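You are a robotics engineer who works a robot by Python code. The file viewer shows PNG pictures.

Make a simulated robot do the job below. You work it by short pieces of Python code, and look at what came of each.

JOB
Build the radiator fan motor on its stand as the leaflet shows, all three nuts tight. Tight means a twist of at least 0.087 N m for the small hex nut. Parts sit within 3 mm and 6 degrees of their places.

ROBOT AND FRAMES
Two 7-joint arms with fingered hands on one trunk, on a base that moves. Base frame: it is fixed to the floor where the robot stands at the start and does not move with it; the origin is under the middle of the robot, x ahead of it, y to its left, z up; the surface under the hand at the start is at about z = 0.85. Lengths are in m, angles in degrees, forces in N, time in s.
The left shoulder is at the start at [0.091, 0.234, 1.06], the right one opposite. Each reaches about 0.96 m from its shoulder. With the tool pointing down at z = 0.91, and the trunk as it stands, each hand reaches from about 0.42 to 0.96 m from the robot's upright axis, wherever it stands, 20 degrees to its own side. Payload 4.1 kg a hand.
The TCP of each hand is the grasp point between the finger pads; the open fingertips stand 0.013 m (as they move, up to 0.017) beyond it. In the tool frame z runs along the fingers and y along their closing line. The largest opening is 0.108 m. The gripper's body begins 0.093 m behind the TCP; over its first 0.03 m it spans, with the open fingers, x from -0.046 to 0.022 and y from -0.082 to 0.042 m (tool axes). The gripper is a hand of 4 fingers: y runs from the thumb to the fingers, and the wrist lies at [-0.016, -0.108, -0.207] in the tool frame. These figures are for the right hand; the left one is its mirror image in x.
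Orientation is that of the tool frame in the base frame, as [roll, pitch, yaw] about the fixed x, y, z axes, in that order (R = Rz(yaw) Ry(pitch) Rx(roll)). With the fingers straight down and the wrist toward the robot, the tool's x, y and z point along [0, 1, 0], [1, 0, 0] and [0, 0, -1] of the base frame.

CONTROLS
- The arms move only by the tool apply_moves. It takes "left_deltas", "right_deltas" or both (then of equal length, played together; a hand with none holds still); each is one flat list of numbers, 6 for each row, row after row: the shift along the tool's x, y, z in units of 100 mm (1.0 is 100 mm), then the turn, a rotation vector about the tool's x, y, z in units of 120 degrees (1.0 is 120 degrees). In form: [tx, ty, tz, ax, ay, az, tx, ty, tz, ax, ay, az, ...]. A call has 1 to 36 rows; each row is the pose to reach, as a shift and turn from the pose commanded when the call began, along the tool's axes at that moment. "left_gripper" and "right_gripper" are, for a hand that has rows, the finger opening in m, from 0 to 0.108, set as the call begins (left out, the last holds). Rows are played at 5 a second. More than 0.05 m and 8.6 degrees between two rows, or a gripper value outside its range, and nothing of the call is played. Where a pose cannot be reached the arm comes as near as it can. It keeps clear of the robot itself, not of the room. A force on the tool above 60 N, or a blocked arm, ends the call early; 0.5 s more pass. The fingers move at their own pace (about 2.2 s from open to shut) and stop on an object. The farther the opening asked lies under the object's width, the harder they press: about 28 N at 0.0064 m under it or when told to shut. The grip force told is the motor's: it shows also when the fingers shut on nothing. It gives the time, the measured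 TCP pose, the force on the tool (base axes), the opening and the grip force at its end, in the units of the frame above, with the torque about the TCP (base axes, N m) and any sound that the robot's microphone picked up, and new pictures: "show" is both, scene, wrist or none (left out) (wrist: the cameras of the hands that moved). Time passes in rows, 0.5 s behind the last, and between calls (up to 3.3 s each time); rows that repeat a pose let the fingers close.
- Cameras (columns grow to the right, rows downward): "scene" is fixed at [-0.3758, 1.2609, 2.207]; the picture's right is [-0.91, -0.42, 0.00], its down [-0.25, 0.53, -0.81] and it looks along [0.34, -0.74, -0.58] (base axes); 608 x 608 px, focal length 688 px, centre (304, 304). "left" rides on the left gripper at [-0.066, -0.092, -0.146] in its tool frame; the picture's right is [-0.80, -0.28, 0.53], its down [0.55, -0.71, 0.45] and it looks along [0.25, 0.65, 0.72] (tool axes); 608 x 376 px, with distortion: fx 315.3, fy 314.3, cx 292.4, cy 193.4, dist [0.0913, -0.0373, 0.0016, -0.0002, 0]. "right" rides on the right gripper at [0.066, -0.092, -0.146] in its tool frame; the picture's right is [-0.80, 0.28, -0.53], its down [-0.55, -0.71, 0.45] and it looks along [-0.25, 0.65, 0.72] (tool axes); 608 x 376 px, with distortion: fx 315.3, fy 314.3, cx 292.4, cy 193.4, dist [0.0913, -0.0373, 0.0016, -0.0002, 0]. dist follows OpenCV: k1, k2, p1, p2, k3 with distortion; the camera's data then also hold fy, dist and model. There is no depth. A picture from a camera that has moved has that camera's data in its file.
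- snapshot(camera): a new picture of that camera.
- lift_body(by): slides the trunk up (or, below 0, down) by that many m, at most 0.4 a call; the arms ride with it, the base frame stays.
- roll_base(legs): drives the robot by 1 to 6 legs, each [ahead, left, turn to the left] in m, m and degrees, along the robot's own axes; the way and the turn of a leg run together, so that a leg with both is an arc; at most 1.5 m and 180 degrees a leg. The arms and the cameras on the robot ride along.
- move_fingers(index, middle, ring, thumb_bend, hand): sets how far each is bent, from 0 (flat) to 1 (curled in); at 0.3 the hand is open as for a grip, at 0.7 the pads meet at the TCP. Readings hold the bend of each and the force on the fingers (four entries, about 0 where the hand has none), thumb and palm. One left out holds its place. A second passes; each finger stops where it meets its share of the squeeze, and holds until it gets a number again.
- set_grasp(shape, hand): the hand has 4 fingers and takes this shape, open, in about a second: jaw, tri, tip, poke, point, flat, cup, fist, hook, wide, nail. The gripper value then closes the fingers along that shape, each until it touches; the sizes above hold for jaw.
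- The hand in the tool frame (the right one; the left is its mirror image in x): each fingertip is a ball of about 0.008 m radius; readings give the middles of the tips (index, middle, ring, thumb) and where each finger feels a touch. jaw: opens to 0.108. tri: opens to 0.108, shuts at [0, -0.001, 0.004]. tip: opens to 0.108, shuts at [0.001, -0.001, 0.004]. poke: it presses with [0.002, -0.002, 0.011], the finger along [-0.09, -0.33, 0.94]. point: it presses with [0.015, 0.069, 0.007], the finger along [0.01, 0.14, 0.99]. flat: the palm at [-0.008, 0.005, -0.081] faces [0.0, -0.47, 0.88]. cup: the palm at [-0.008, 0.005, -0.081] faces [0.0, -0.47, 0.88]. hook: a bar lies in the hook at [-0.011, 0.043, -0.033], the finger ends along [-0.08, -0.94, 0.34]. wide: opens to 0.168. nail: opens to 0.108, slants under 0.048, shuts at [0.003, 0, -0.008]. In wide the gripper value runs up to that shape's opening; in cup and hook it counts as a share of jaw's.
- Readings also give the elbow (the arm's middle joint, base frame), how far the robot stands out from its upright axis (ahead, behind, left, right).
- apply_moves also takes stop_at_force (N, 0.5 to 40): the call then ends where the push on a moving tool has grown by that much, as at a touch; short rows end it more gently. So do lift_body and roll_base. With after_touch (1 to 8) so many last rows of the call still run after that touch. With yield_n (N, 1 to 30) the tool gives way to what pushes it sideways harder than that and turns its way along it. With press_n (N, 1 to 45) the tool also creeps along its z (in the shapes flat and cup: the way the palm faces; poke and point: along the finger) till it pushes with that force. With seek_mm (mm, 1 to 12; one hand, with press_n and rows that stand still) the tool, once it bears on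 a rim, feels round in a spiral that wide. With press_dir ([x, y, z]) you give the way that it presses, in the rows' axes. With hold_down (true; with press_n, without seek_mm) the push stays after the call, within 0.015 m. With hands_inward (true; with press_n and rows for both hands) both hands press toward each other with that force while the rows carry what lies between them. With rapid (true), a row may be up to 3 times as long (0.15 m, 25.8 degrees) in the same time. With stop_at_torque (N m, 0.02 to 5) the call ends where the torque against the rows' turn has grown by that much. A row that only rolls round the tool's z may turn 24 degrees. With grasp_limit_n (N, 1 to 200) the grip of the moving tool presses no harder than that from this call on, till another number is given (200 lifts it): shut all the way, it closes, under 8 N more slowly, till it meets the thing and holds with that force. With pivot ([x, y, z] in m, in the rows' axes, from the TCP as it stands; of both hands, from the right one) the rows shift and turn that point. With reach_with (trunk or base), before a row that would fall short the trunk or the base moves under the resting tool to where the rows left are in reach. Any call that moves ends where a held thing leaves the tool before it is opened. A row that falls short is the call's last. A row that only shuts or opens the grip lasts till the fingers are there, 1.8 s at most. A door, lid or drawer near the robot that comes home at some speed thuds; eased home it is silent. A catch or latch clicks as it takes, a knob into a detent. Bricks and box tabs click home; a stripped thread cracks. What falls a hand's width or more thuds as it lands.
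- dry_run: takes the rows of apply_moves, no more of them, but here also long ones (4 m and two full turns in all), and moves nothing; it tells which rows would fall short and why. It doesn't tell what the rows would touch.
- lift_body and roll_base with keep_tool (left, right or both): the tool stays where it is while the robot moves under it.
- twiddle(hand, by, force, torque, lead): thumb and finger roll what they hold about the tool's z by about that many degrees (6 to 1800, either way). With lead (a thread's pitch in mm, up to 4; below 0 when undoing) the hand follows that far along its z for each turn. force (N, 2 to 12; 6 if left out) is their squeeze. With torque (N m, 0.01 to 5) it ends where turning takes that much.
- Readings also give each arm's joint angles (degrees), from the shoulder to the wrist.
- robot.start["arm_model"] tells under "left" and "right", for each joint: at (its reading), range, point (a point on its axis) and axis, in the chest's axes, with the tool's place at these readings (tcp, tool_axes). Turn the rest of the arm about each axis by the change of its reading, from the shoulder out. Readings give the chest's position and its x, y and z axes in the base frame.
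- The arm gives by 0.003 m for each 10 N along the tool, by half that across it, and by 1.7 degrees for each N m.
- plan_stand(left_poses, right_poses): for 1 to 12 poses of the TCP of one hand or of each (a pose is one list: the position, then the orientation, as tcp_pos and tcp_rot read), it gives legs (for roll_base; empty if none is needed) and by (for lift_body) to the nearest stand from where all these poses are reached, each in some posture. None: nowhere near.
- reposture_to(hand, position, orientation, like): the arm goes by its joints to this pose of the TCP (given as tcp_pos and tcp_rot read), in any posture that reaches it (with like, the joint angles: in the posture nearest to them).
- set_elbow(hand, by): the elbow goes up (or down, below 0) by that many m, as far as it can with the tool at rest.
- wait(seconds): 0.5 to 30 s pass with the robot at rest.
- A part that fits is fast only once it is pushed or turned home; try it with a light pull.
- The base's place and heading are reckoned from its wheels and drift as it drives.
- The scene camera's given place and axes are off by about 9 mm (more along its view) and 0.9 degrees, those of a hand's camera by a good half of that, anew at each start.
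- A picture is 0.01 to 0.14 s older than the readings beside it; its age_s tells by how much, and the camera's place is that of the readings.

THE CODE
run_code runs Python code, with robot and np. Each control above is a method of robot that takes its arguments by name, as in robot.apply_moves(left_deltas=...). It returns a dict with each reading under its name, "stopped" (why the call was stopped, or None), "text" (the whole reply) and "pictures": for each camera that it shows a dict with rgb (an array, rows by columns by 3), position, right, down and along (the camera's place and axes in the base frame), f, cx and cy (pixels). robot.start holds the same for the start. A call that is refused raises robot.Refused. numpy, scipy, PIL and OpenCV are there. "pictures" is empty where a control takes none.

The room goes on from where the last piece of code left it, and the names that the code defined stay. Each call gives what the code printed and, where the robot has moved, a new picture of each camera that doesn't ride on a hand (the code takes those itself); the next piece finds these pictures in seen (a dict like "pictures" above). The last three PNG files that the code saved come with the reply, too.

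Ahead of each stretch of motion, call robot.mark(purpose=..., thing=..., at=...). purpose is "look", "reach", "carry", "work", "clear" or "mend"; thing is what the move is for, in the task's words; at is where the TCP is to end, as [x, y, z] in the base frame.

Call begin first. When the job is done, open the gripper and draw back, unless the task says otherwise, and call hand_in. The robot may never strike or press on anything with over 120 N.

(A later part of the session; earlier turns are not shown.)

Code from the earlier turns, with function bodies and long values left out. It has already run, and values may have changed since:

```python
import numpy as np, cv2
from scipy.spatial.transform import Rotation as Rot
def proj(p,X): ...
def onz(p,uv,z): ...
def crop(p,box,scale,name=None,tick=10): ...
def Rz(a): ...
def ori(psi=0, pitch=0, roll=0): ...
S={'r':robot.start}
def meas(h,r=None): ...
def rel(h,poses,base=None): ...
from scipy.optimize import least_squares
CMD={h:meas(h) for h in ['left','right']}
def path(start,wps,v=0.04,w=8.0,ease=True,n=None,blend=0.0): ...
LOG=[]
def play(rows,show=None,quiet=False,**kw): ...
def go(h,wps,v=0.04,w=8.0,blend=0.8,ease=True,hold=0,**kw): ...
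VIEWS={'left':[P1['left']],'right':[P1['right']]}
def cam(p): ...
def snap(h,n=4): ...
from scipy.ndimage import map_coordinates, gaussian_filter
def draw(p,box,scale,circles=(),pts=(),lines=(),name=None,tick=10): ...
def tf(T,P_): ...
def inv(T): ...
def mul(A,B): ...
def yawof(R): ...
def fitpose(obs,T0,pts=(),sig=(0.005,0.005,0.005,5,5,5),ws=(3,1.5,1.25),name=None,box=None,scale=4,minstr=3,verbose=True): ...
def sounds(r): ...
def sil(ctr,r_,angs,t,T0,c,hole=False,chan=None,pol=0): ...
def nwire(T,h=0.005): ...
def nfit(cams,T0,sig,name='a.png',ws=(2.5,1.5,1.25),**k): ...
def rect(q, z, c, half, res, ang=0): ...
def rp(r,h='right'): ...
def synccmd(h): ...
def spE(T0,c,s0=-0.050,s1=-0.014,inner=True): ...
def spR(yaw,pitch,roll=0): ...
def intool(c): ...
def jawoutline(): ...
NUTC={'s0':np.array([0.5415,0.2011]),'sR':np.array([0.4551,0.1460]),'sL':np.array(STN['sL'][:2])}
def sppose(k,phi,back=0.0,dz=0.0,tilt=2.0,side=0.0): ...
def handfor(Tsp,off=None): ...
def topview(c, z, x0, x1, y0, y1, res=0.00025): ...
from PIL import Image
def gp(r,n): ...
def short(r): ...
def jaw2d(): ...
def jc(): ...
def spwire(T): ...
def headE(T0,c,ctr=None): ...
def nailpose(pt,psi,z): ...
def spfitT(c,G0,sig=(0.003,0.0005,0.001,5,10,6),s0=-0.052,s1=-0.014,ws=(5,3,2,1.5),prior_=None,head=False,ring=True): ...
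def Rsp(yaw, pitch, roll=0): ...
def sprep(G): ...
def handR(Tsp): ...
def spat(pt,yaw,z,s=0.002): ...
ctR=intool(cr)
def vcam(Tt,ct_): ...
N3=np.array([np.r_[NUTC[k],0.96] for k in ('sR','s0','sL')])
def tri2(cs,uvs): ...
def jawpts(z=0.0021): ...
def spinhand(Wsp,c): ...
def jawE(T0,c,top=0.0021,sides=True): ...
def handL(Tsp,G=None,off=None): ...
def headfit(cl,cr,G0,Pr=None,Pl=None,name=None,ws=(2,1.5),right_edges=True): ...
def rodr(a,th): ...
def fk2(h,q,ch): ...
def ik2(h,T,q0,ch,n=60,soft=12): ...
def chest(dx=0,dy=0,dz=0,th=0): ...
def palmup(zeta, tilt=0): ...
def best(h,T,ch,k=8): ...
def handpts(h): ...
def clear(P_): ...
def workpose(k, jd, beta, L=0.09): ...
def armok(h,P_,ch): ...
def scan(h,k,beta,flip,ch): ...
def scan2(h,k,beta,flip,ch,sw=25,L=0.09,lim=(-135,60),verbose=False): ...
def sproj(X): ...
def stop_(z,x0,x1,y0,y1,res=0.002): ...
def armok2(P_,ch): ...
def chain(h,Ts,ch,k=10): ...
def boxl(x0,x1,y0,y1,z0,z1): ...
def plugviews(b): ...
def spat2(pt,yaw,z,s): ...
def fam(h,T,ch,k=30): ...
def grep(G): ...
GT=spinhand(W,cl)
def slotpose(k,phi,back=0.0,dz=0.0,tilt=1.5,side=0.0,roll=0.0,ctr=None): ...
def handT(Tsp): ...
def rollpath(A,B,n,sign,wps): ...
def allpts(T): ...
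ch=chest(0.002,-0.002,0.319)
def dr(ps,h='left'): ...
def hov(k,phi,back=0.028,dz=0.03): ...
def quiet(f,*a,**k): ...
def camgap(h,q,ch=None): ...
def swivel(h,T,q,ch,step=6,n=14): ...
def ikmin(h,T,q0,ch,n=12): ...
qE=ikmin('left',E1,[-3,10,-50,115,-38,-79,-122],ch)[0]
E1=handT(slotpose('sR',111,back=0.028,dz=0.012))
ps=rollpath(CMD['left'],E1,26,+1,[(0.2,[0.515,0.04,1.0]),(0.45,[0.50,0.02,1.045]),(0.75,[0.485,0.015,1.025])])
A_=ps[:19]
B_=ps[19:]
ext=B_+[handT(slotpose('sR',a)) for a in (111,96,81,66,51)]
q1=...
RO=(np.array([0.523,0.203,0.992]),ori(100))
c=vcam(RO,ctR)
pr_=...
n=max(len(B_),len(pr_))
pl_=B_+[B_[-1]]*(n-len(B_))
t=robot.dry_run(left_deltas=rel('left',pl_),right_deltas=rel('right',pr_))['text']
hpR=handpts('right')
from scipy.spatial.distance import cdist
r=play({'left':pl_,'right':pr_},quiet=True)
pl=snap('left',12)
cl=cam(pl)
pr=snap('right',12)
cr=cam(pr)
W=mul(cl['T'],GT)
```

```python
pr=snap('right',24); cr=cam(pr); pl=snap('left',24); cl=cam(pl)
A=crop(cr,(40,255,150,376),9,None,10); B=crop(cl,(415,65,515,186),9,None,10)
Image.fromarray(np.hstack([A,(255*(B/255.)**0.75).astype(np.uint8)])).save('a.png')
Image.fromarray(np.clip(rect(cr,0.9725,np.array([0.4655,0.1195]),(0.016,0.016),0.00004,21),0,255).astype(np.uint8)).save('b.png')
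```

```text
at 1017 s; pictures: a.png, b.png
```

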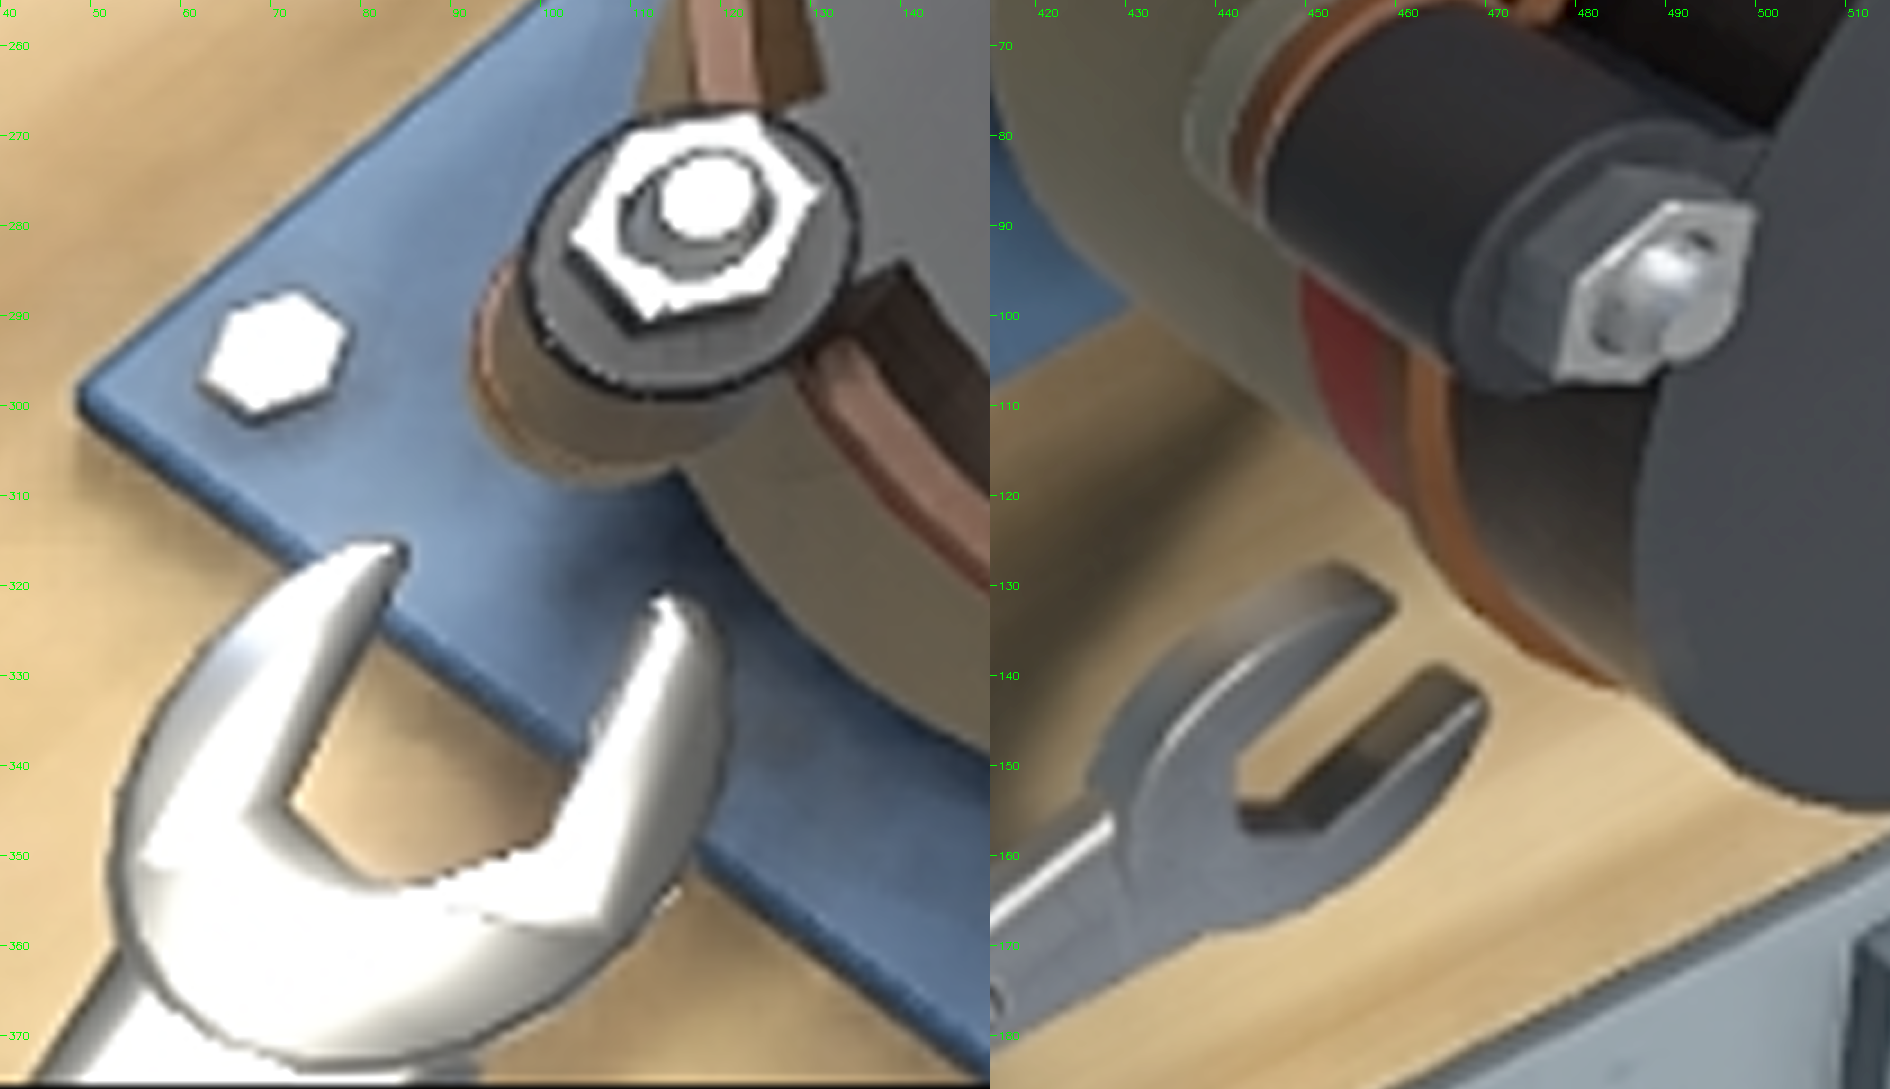

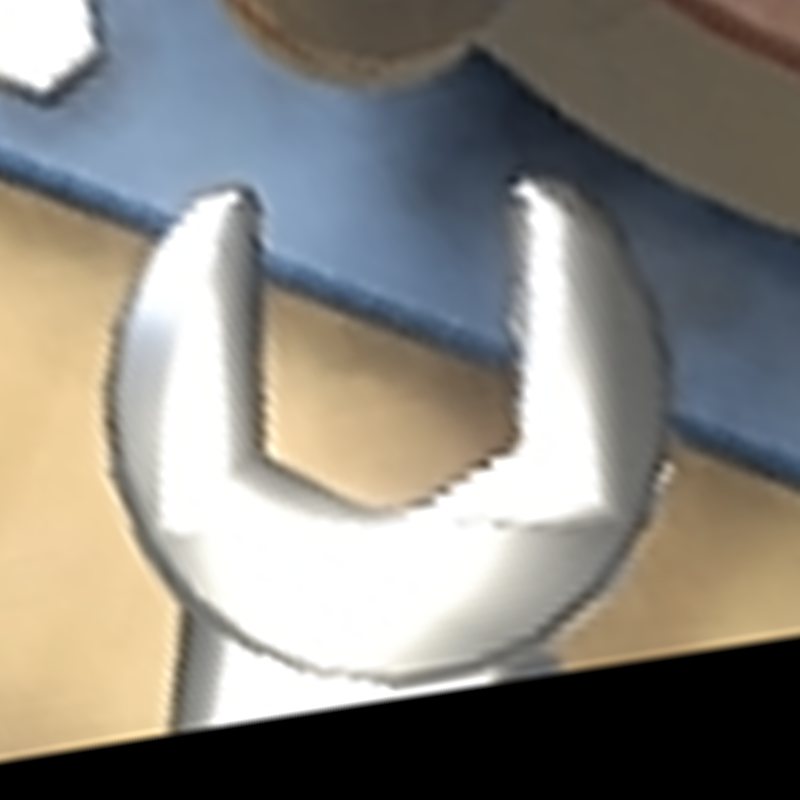

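```python
HW=0.0051; HZ=0.0018; HC=-0.00155; HR=0.01125
HJ=np.array([[0.00735,HW],[-0.00345,HW],[-0.00577,0],[-0.00345,-HW],[0.00735,-HW]])
def hE(T,c,slot=True,back=True,tips=True):
    o=tf(inv(T),c['position'])[0]; E=[]
    def wall(a,b,n_,f0,f1):
        f=np.linspace(f0,f1,n_)[:,None]; Q=a+(b-a)*f; t=(b-a)/np.linalg.norm(b-a); nn=np.array([-t[1],t[0]])
        if nn@(np.array([0.001,0])-Q[0])<0: nn=-nn
        z=-HZ if nn@(o[:2]-Q.mean(0))>0 else HZ
        E.append(dict(P=np.c_[Q,np.full(n_,z)],T=np.tile(np.r_[t,0]*1e-4,(n_,1)),O=np.tile(np.r_[nn,0]*1e-4,(n_,1)),pol=0,chan=None))
    if slot:
        wall(HJ[1],HJ[0],9,0.25,0.85); wall(HJ[3],HJ[4],9,0.25,0.85); wall(HJ[2],HJ[1],3,0.3,0.7); wall(HJ[2],HJ[3],3,0.3,0.7)
    E.append(sil((HC,0,HZ),HR,np.r_[44:118:5,-140:-43:5],2*HZ,T,c))
    return E
def hwire(T):
    a=np.radians(np.linspace(36,324,40)); C=np.c_[HC+HR*np.cos(a),HR*np.sin(a)]; O=np.vstack([HJ[::-1],C,HJ[-1:]])
    return [tf(T,np.c_[O,np.full(len(O),z)]) for z in (0.0021,-0.0021)]
HS=(jc(),Rz(15))   # head frame in spanner frame
def nutfit(c,k,yaw,sig=(0.002,0.002,0.00001,0.01,0.01,4),ws=(3,2,1.5),T0=None):
    return quiet(nfit,[c],(np.r_[NUTC[k],0.9624] if T0 is None else T0,Rz(yaw)),sig,ws=ws,name=None,hole=False)
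def shiftcam(c,d):
    c2=dict(c); c2['position']=c['position']+d; c2['T']=(c['T'][0]+d,c['T'][1]); return c2
NR=nutfit(cr,'sR',21); NL=nutfit(cl,'sR',21); print(NR[0],yawof(NR[1]),NL[0],yawof(NL[1]))
A=draw(cr,(95,260,140,305),16,lines=nwire(NR),tick=0); B=draw(cl,(462,72,507,117),16,lines=nwire(NL),tick=0)
Image.fromarray(np.hstack([A,(255*(B/255.)**0.75).astype(np.uint8)])).save('a.png')
```

```text
[0.45412091 0.14574003 0.96239979] 20.568121622741387 [0.45450125 0.14451774 0.96239989] 20.991581849604774
at 1017 s; pictures: a.png
```

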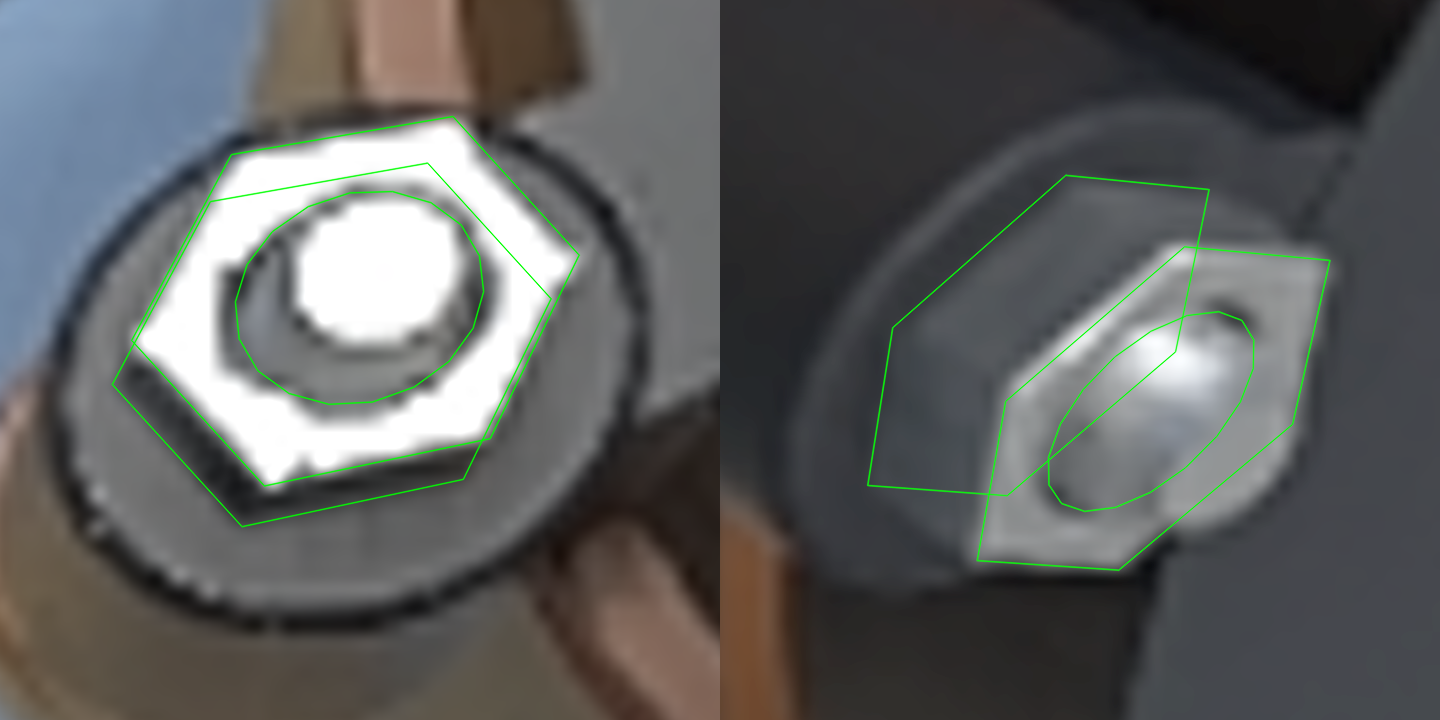

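```python
STATE={}
def relfit(k,yaw,H0=None,n=10,new=True,slot=True,name='a.png',nut=True,sig=(0.003,0.003,0.003,4,4,5),ws=(4,2.5,1.5),shaft=True):
    global cl,cr
    if new: cl=cam(snap('left',n)); cr=cam(snap('right',n))
    if nut:
        NR=nutfit(cr,k,yaw,T0=STATE.get(('NR',k))); NL=nutfit(cl,k,yaw,T0=STATE.get(('NL',k))); STATE['NR',k]=NR[0]; STATE['NL',k]=NL[0]; STATE['yaw',k]=yawof(NR[1]); STATE['yawL',k]=yawof(NL[1])
    ctr=np.r_[NUTC[k],0.9624]; a=shiftcam(cl,ctr-STATE['NL',k]); b=shiftcam(cr,ctr-STATE['NR',k])
    H=H0 if H0 is not None else mul(mul(a['T'],GT),HS)
    def shE(H,c):
        E=spE(mul(H,inv(HS)),c,-0.01,0.03)[-2:]; Ti=inv(HS)
        return [dict(e,P=tf(Ti,e['P']),T=e['T']@Ti[1].T,O=e['O']@Ti[1].T) for e in E]
    for it in range(2): H=fitpose([(a,hE(H,a,slot)+(shE(H,a) if shaft else [])),(b,hE(H,b,slot))],H,sig=sig,ws=ws if it==0 else (1.5,),minstr=4,verbose=False)
    STATE['H']=H; STATE['a']=a; STATE['b']=b; STATE['k']=k
    phi=yawof(H[1]); y=STATE['yaw',k]; ph0=y+90+60*np.round((phi-y-90)/60); u=Rz(ph0)[:,0]; v=Rz(ph0)[:,1]; d=H[0]-np.r_[NUTC[k],0.9599]
    e=Rot.from_matrix(H[1]).as_euler('ZYX',degrees=True)
    print('nut yaw R %.1f L %.1f | slot %.1f (flats %.1f) tilt %.1f roll %.1f | along %.2f side %.2f height over nut middle %.2f mm'%(y,STATE['yawL',k],phi,ph0,e[1],e[2],d@u*1000,d@v*1000,d[2]*1000))
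    STATE['rel']=(d@u,d@v,d[2],phi-ph0,ph0)
    if name:
        ims=[]
        for c in (b,a):
            m=(proj(c,H[0])[0]+proj(c,ctr)[0])/2; w=max(36,np.abs(proj(c,H[0])[0]-proj(c,ctr)[0]).max()/2+30); bx=(m[0]-w,m[1]-w,m[0]+w,m[1]+w)
            N_=(ctr,Rz(y)); i1=cv2.resize(crop(c,bx,300/w,None,0),(600,600)); i2=cv2.resize(draw(c,bx,300/w,lines=hwire(H)[:1]+nwire(N_)[:1],tick=0),(600,600))
            g=0.7 if c is a else 1.0; ims.append((255*(np.vstack([i1,i2])/255.)**g).astype(np.uint8))
        Image.fromarray(np.hstack(ims)).save(name)
    return H
H=relfit('sR',21,new=False)
Gn=mul(mul(inv(STATE['a']['T']),H),inv(HS)); grep(Gn); grep(GT)
```

```text
nut yaw R 20.6 L 21.0 | slot 114.4 (flats 110.6) tilt 2.1 roll -1.3 | along -27.22 side -0.88 height over nut middle 9.54 mm
  in tool: origin [-37.3   3.5  10.8] yaw/pitch/roll [ 0.7  3.6 -4.7] jaw [-99.3   7.5   8.4]
  in tool: origin [-37.6   2.    7.5] yaw/pitch/roll [-2.5  3.3 -3.4] jaw [-99.6   5.7   8.5]
at 1017 s; pictures: a.png
```

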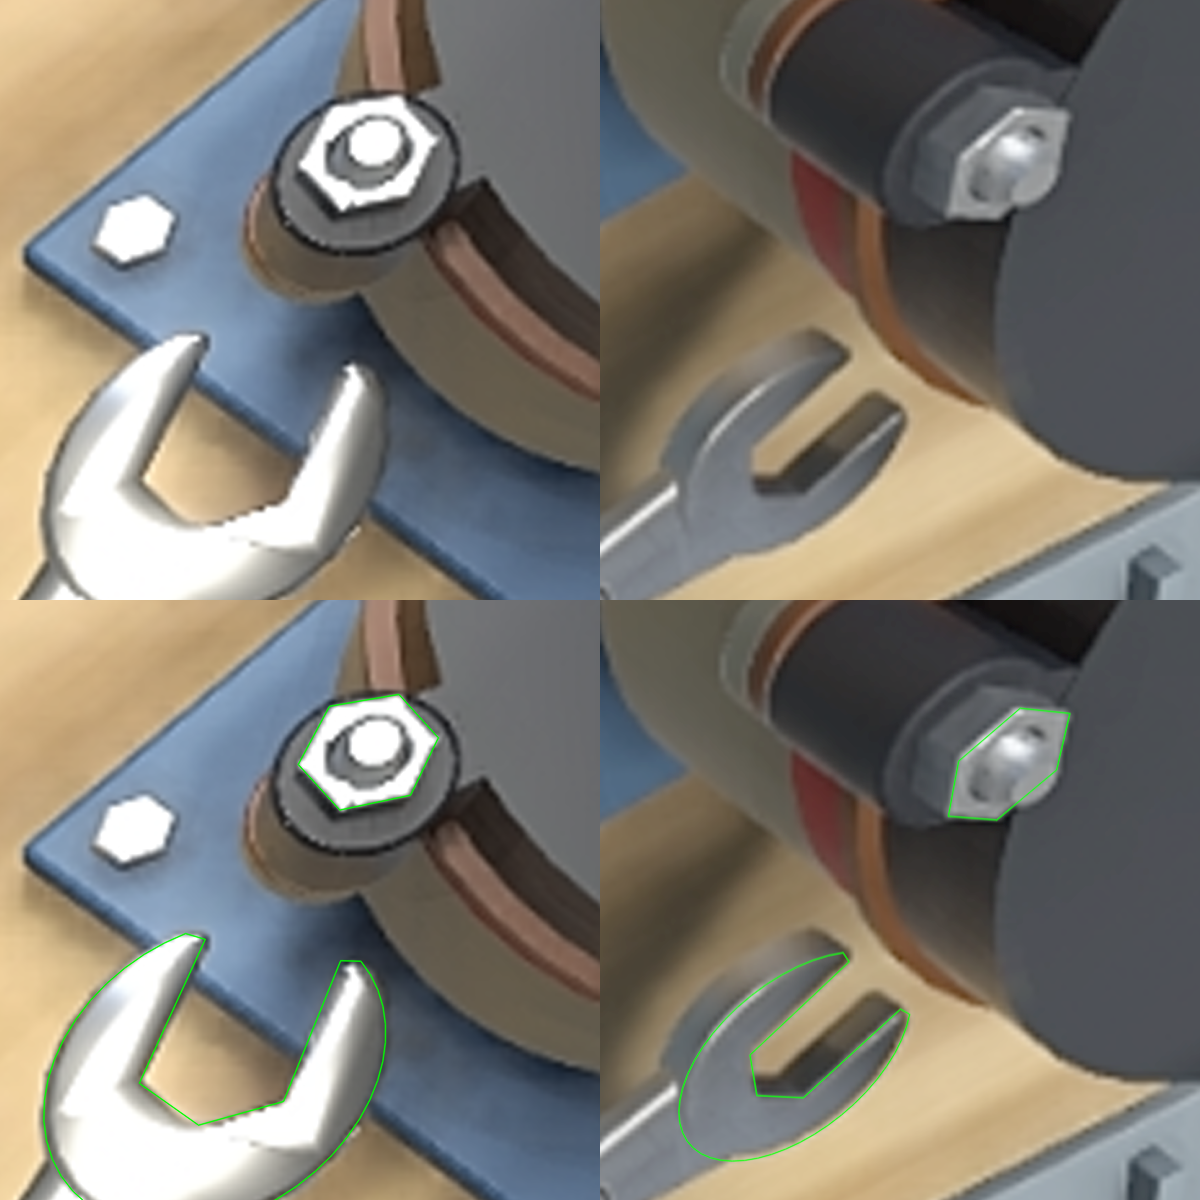

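```python
def headtarget(k,phi,along,side,height,tilt=1.5,roll=0.0):
    R_=Rz(phi)@Rot.from_euler('y',tilt,degrees=True).as_matrix()@Rot.from_euler('x',roll,degrees=True).as_matrix()
    return (np.r_[NUTC[k],0.9599]+Rz(phi)@np.array([along,side,height]),R_)
def cmdfor(Ht):
    """hand command that takes the head from its last measured pose to Ht"""
    D=mul(Ht,inv(STATE['H'])); return mul(D,STATE['cmd'])
def look(k,yaw=None,**kw):
    STATE['cmd']=CMD['left']; return relfit(k,STATE['yaw',k] if yaw is None else yaw,**kw)
def lrep(r):
    print('t %.1f'%r['time_s'],'stop',r['stopped'],'p',r['left_tcp_pos'],'track',((meas('left',r)[0]-CMD['left'][0])*1000).round(1),'F',r['left_force'],'mean',r.get('left_mean force'),'T',r['left_wrist_torque'],'gf',r['left_gripper_force'],'ff',r['left_finger forces']); sounds(r)
STATE['cmd']=CMD['left']; GT=Gn
robot.mark(purpose='reach',thing='nut',at=[float(v) for v in cmdfor(headtarget('sR',110.8,-0.0012,0,0.0008))[0]])
tgt=cmdfor(headtarget('sR',110.8,-0.014,0,0.0055))
r=go('left',[tgt],v=0.005,w=3,quiet=True); lrep(r)
H=look('sR')
```

```text
t 1018.6 stop None p [0.4602, 0.0312, 0.9709] track [ 0.4 -0.7 -0.1] F [-0.5, 1.0, -1.0] mean None T [0.0, 0.02, 0.01] gf 13.9 ff [6.4, 5.2, 0.1, 0.1, 11.1, 0.1]
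nut yaw R 21.1 L 21.4 | slot 111.7 (flats 111.1) tilt 0.6 roll -0.3 | along -14.02 side -0.00 height over nut middle 6.29 mm
at 1019 s; pictures: scene, a.png
```

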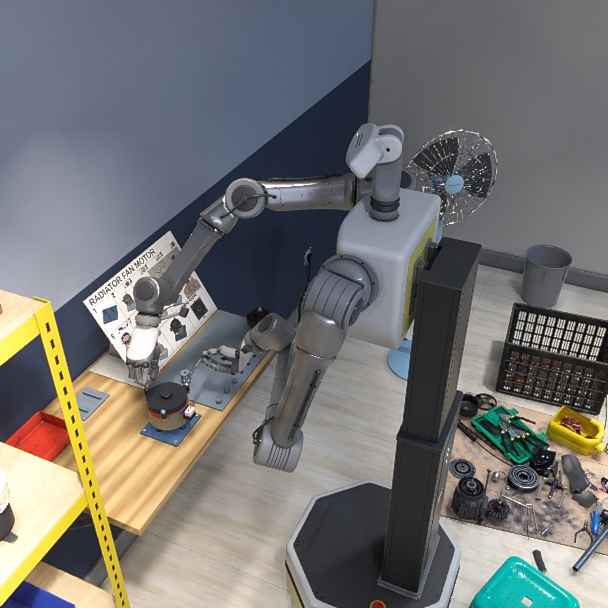

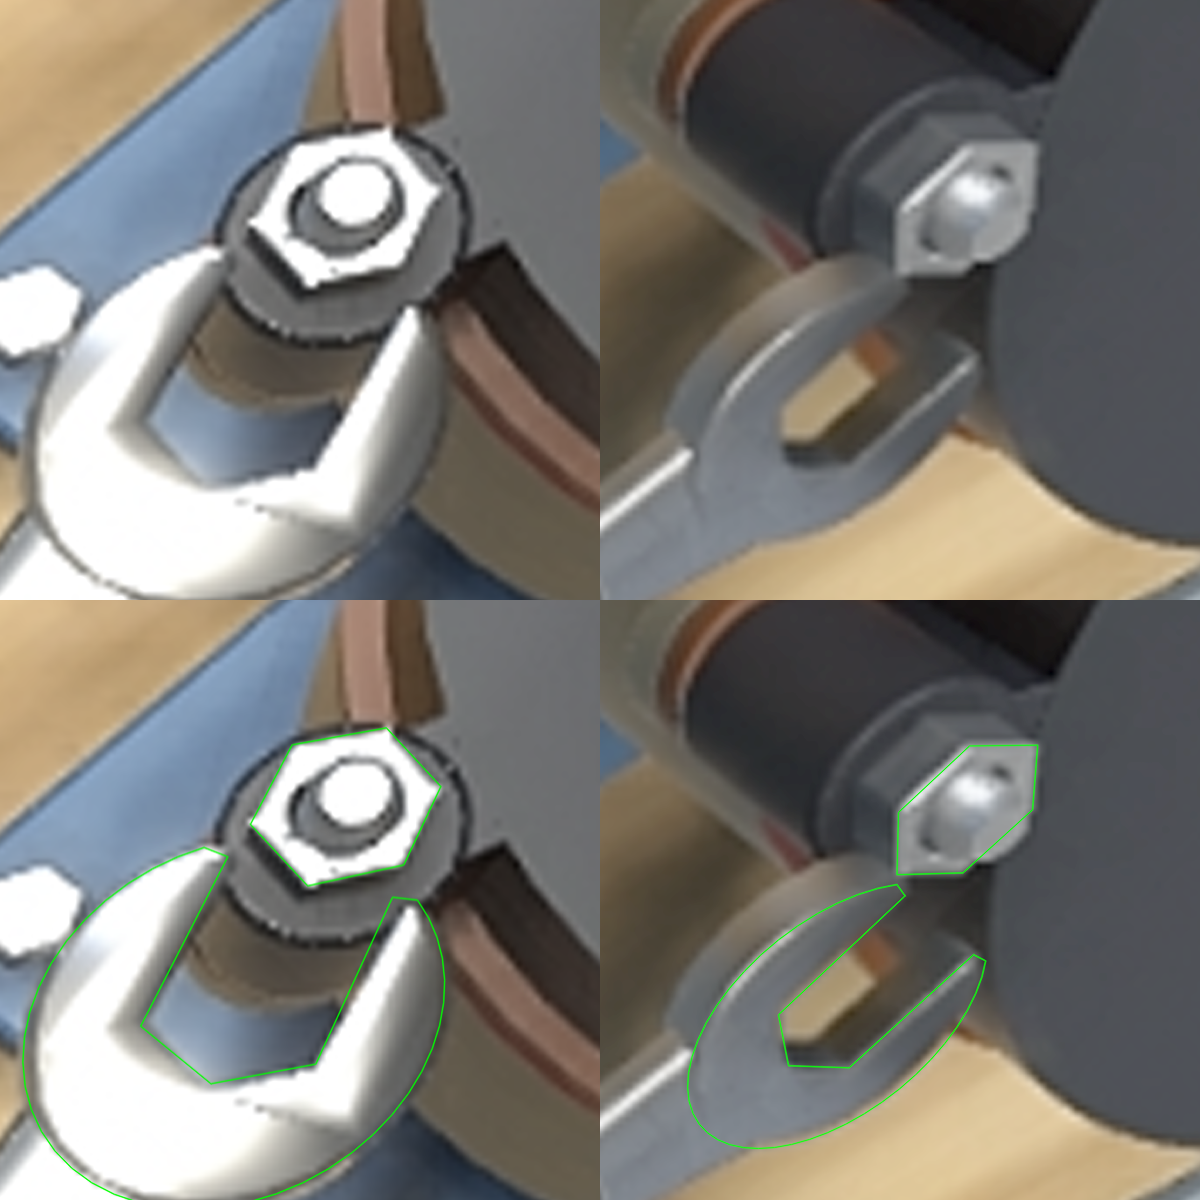

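```python
tgt=cmdfor(headtarget('sR',111.1,-0.007,0,0.0055,tilt=1.0))
r=go('left',[tgt],v=0.002,w=3,quiet=True,stop_at_force=2.0,hold=2); lrep(r)
H=look('sR',nut=True)
```

```text
t 1020.5 stop None p [0.4564, 0.0389, 0.9713] track [0.3 0.4 0.2] F [-0.5, 0.3, -1.3] mean [0.11, 0.02, -0.37] T [-0.02, 0.0, -0.02] gf 13.7 ff [6.7, 4.7, 0.0, 0.1, 10.9, 0.0]
nut yaw R 17.8 L 20.0 | slot 111.5 (flats 107.8) tilt 0.9 roll -0.7 | along -6.18 side 0.67 height over nut middle 5.81 mm
at 1020 s; pictures: scene, a.png
```

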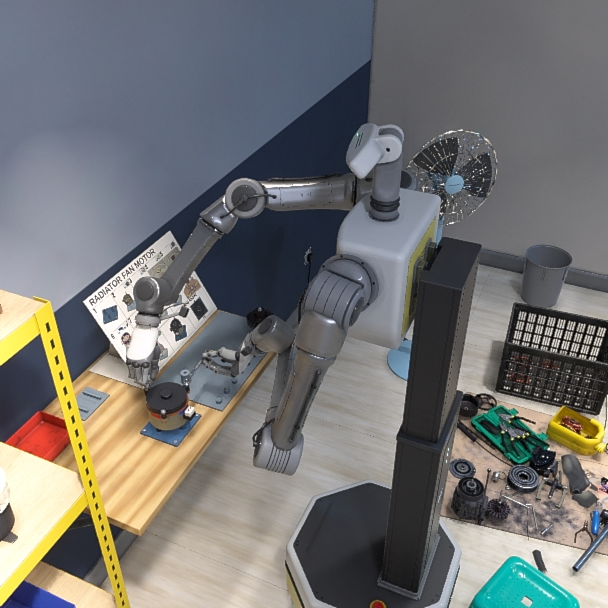

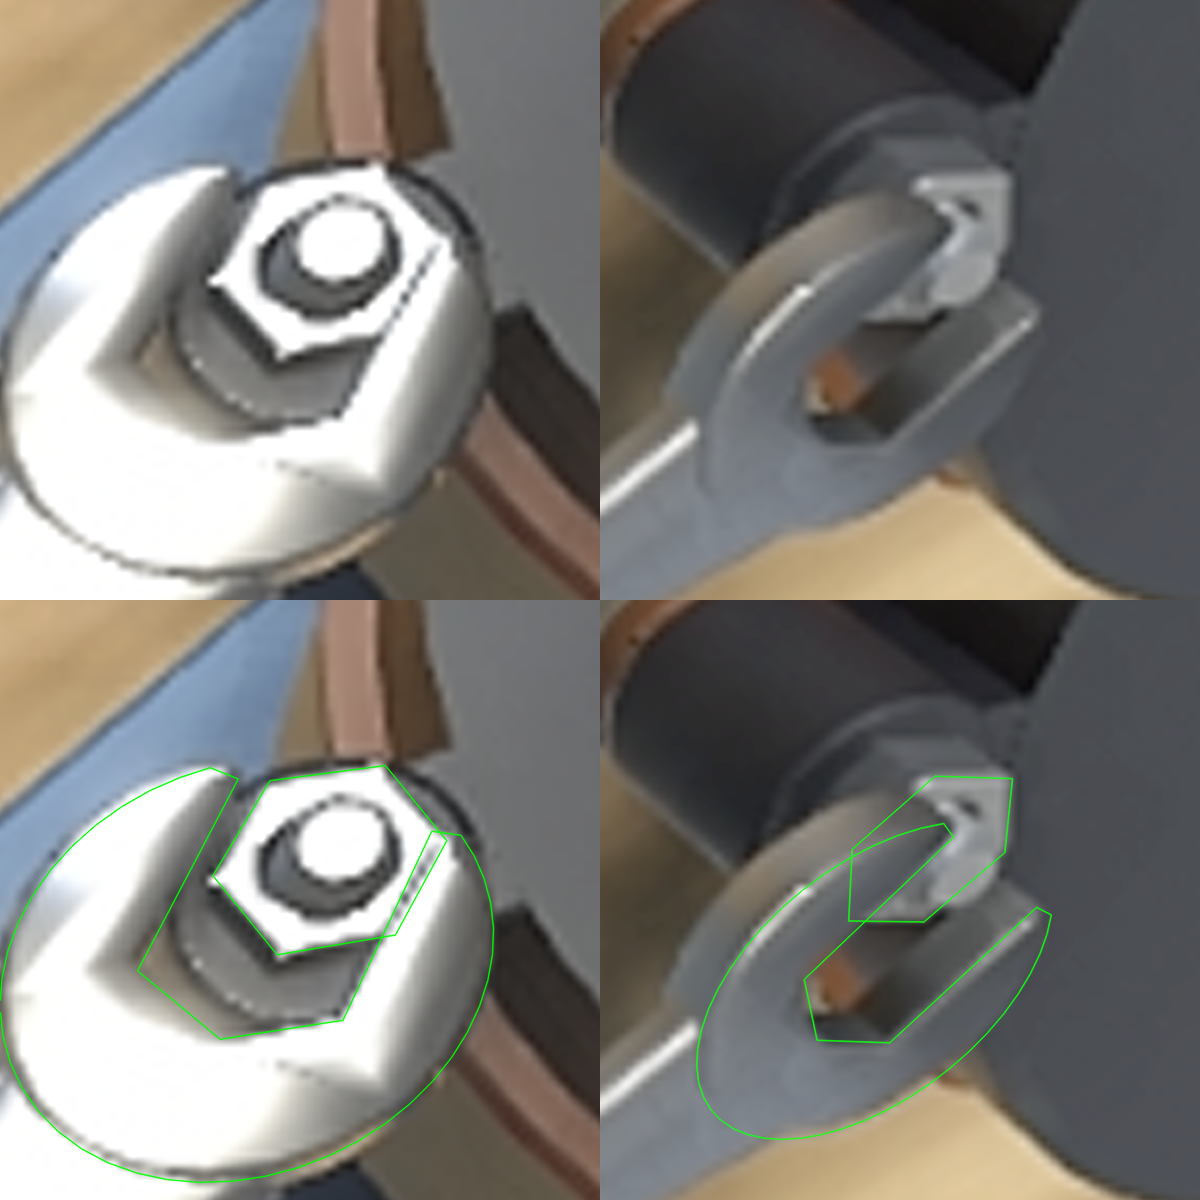

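```python
def setref(k,pl_,pr_,yaw):
    a=cam(pl_); b=cam(pr_); NR=nutfit(b,k,yaw); NL=nutfit(a,k,yaw)
    STATE['ref',k]=dict(b=b,NR=NR[0],uv=proj(b,NR[0]+[0,0,0.002])[0]); STATE['NL',k]=NL[0]; STATE['NR',k]=NR[0]; STATE['yaw',k]=yawof(NR[1]); STATE['yawL',k]=yawof(NL[1]); print('ref',NR[0].round(4),yawof(NR[1]),NL[0].round(4),yawof(NL[1]))
def studshift(k,b):
    ref=STATE['ref',k]; uv=ref['uv']; rad=0.0034*315/np.linalg.norm(ref['b']['position']-ref['NR'])*1.15
    g=np.array([[x,y] for x in np.arange(-rad,rad,0.5) for y in np.arange(-rad,rad,0.5) if x*x+y*y<rad*rad])+uv
    A=cv2.GaussianBlur(ref['b']['rgb'].astype(np.float32).mean(2),(0,0),0.6); B=cv2.GaussianBlur(b['rgb'].astype(np.float32).mean(2),(0,0),0.6)
    sa=map_coordinates(A,[g[:,1],g[:,0]],order=1); sa=(sa-sa.mean())/sa.std()
    def res(d):
        sb=map_coordinates(B,[g[:,1]+d[1],g[:,0]+d[0]],order=1); return (sb-sb.mean())/sb.std()-sa
    d0=min(([x,y] for x in np.arange(-6,6.1,1) for y in np.arange(-6,6.1,1)),key=lambda d:(res(d)**2).sum())
    s=least_squares(res,np.array(d0,float)+0.01,diff_step=None,x_scale=1.0); return s.x,np.mean(s.fun**2)
def look(k,n=8,**kw):
    global cl,cr
    STATE['cmd']=CMD['left']; cl=cam(snap('left',n)); cr=cam(snap('right',n)); ref=STATE['ref',k]
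    d,e=studshift(k,cr); STATE['NR',k]=onz(cr,np.array([proj(ref['b'],ref['NR'])[0]+d]),0.9624)[0]; print('stud shift px',d.round(2),'res %.2f'%e)
    return relfit(k,STATE['yaw',k],new=False,nut=False,**kw)
setref('sR',VIEWS['left'][-2],VIEWS['right'][-2],21)
H=look('sR',name=None)
tgt=cmdfor(headtarget('sR',111.1,-0.0015,0,0.0052,tilt=1.0))
r=go('left',[tgt],v=0.002,w=3,quiet=True,stop_at_force=2.0,hold=2); lrep(r)
H=look('sR')
```

```text
ref [0.4542 0.1457 0.9624] 20.554121276654655 [0.4547 0.1445 0.9624] 21.46181188943773
stud shift px [ 0.04 -0.37] res 0.02
nut yaw R 20.6 L 21.5 | slot 111.4 (flats 110.6) tilt 0.9 roll -0.6 | along -6.11 side 0.86 height over nut middle 5.84 mm
t 1022.2 stop None p [0.4558, 0.0433, 0.9706] track [ 0.9  0.1 -0.3] F [-0.3, -0.1, -0.8] mean [0.07, -0.16, -0.49] T [-0.02, -0.03, 0.01] gf 14.6 ff [6.7, 4.9, 0.0, 0.1, 11.2, 0.0]
stud shift px [-0.17 -0.37] res 0.03
nut yaw R 20.6 L 21.5 | slot 111.4 (flats 110.6) tilt 1.0 roll 0.1 | along -0.78 side -0.63 height over nut middle 4.36 mm
at 1022 s; pictures: scene, a.png
```

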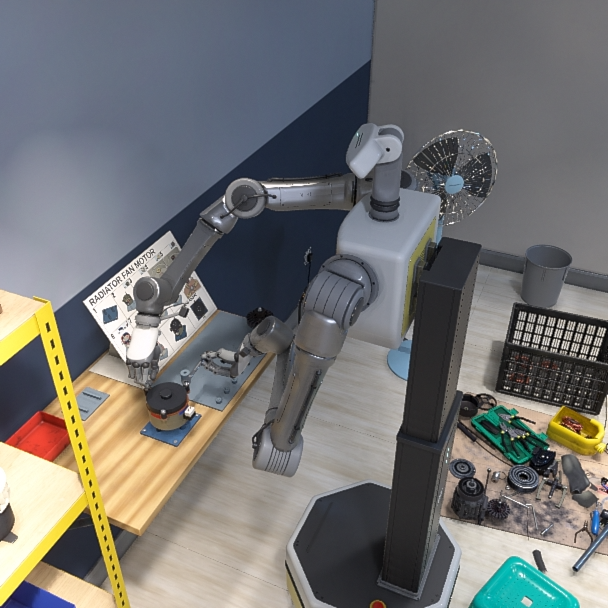

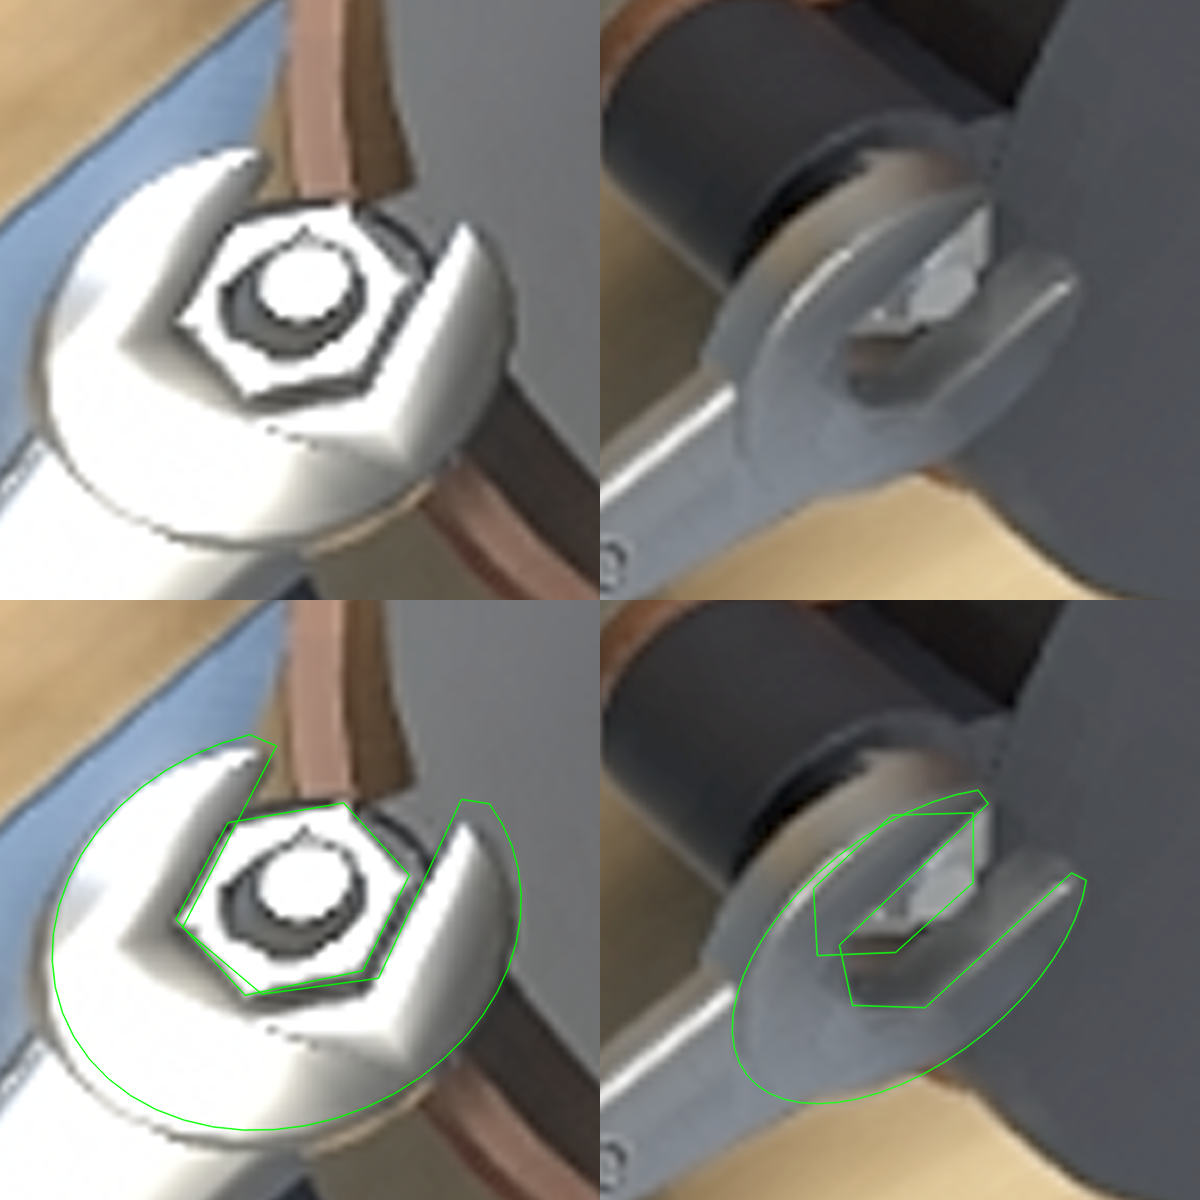

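```python
H=look('sR',slot=False,sig=(0.002,0.002,0.002,0.7,0.7,0.7),name=None)
al,sd,hh,dphi,ph0=STATE['rel']
tgt=cmdfor(headtarget('sR',111.0,-0.0015,0.0,0.0009,tilt=1.0))
print((tgt[0]-CMD['left'][0])*1000)
r=go('left',[tgt],v=0.0012,w=3,quiet=True,stop_at_force=2.5,hold=2); lrep(r)
H=look('sR',slot=False,sig=(0.002,0.002,0.004,1,3,1.5))
```

```text
stud shift px [-0.18 -0.37] res 0.02
nut yaw R 20.6 L 21.5 | slot 111.3 (flats 110.6) tilt 1.4 roll -0.4 | along -0.82 side -0.62 height over nut middle 4.24 mm
[-0.78228748 -0.86089344 -3.65685885]
t 1024.1 stop None p [0.4556, 0.0437, 0.9665] track [ 1.5  1.4 -0.8] F [0.5, -0.2, -1.1] mean [0.34, 0.06, -0.01] T [0.01, 0.02, -0.01] gf 13.7 ff [6.5, 5.2, 0.0, 0.0, 11.5, 0.0]
stud shift px [-0.23 -0.36] res 0.03
nut yaw R 20.6 L 21.5 | slot 112.4 (flats 110.6) tilt -0.4 roll -1.7 | along 0.20 side -1.92 height over nut middle 1.63 mm
at 1024 s; pictures: scene, a.png
```

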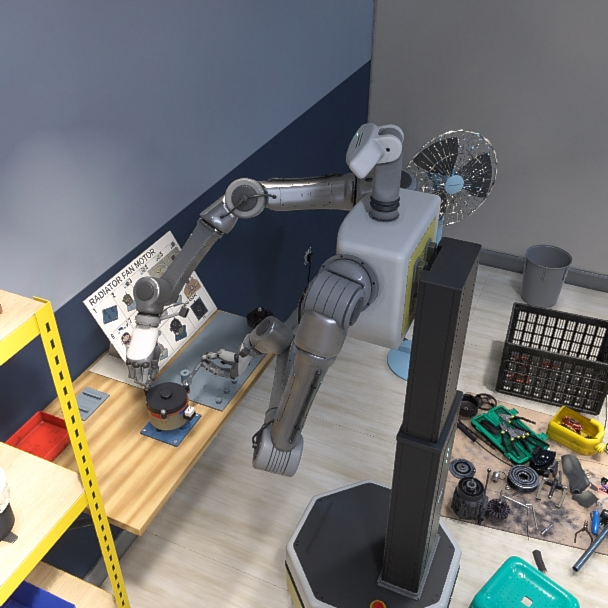

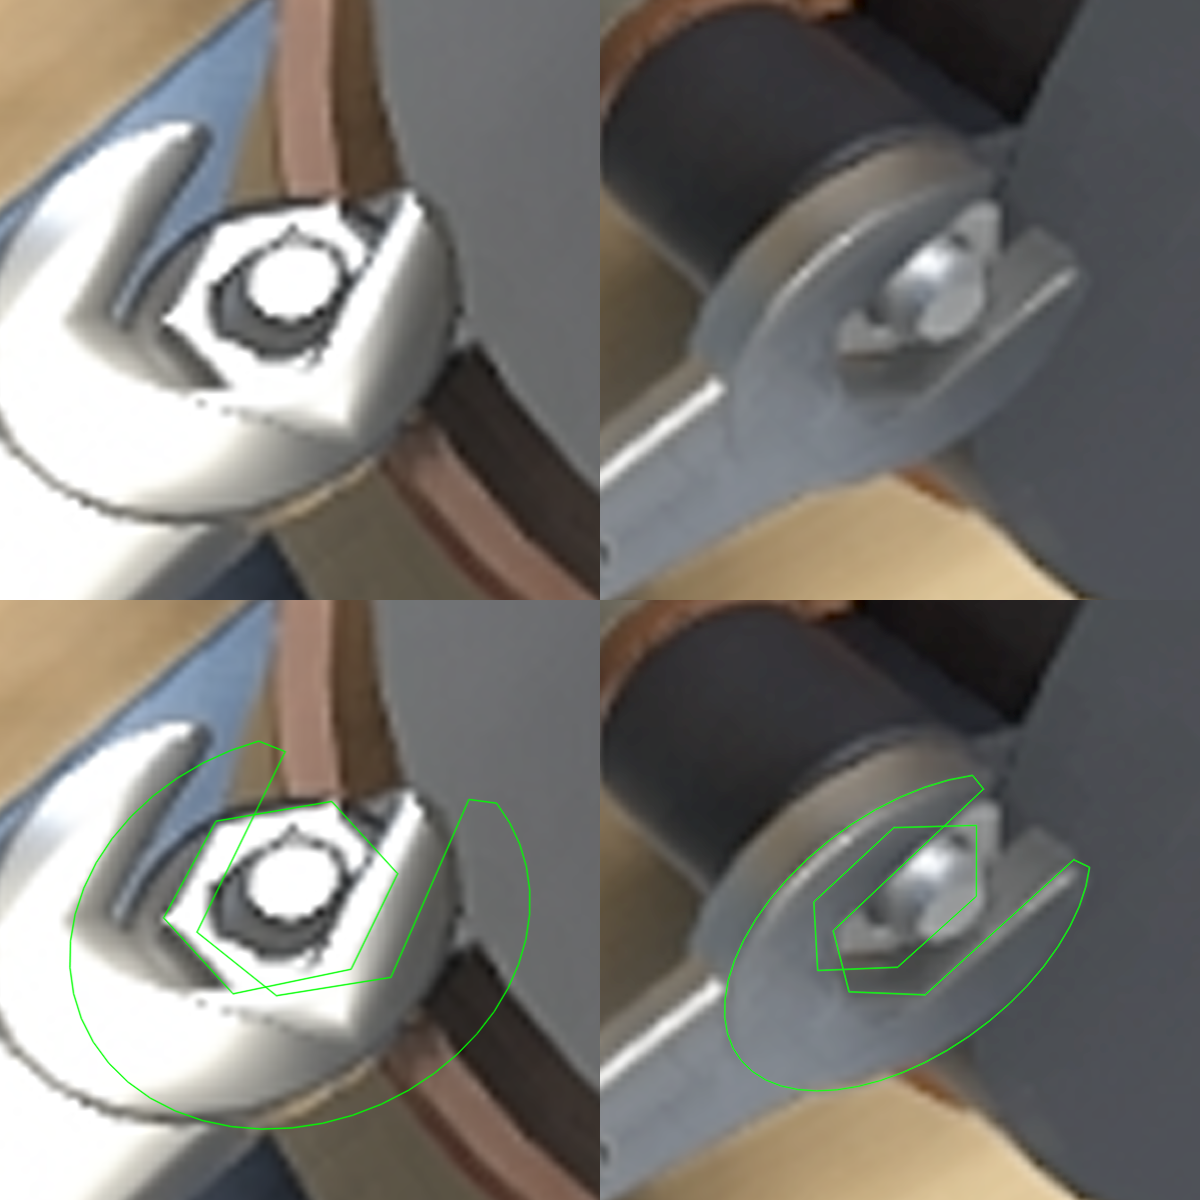

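```python
import inspect
H0=headtarget('sR',111,-0.001,0.0023,0.0043)
H=look('sR',H0=H0,sig=(0.001,0.001,0.001,2,2,3),ws=(2,1.5))
lrep(S['r'])
print('prior from left cam', (lambda Hh:(Hh[0]-np.r_[NUTC['sR'],0.9599])@Rz(111)*1000)(mul(mul(STATE['a']['T'],GT),HS)))
Image.fromarray(cr['rgb'].astype(np.uint8)).resize((1216,752),Image.BICUBIC).save('b.png')
Image.fromarray(cl['rgb'].astype(np.uint8)).resize((1216,752),Image.BICUBIC).save('c.png')
```

```text
stud shift px [-0.23 -0.36] res 0.03
nut yaw R 20.6 L 21.5 | slot 113.3 (flats 110.6) tilt -2.1 roll 0.7 | along -0.58 side 2.01 height over nut middle 4.77 mm
t 1024.1 stop None p [0.4556, 0.0437, 0.9665] track [ 1.5  1.4 -0.8] F [0.5, -0.2, -1.1] mean [0.34, 0.06, -0.01] T [0.01, 0.02, -0.01] gf 13.7 ff [6.5, 5.2, 0.0, 0.0, 11.5, 0.0]
prior from left cam [-0.96153713 -0.91670292  1.1768503 ]
at 1024 s; pictures: a.png, b.png, c.png
```

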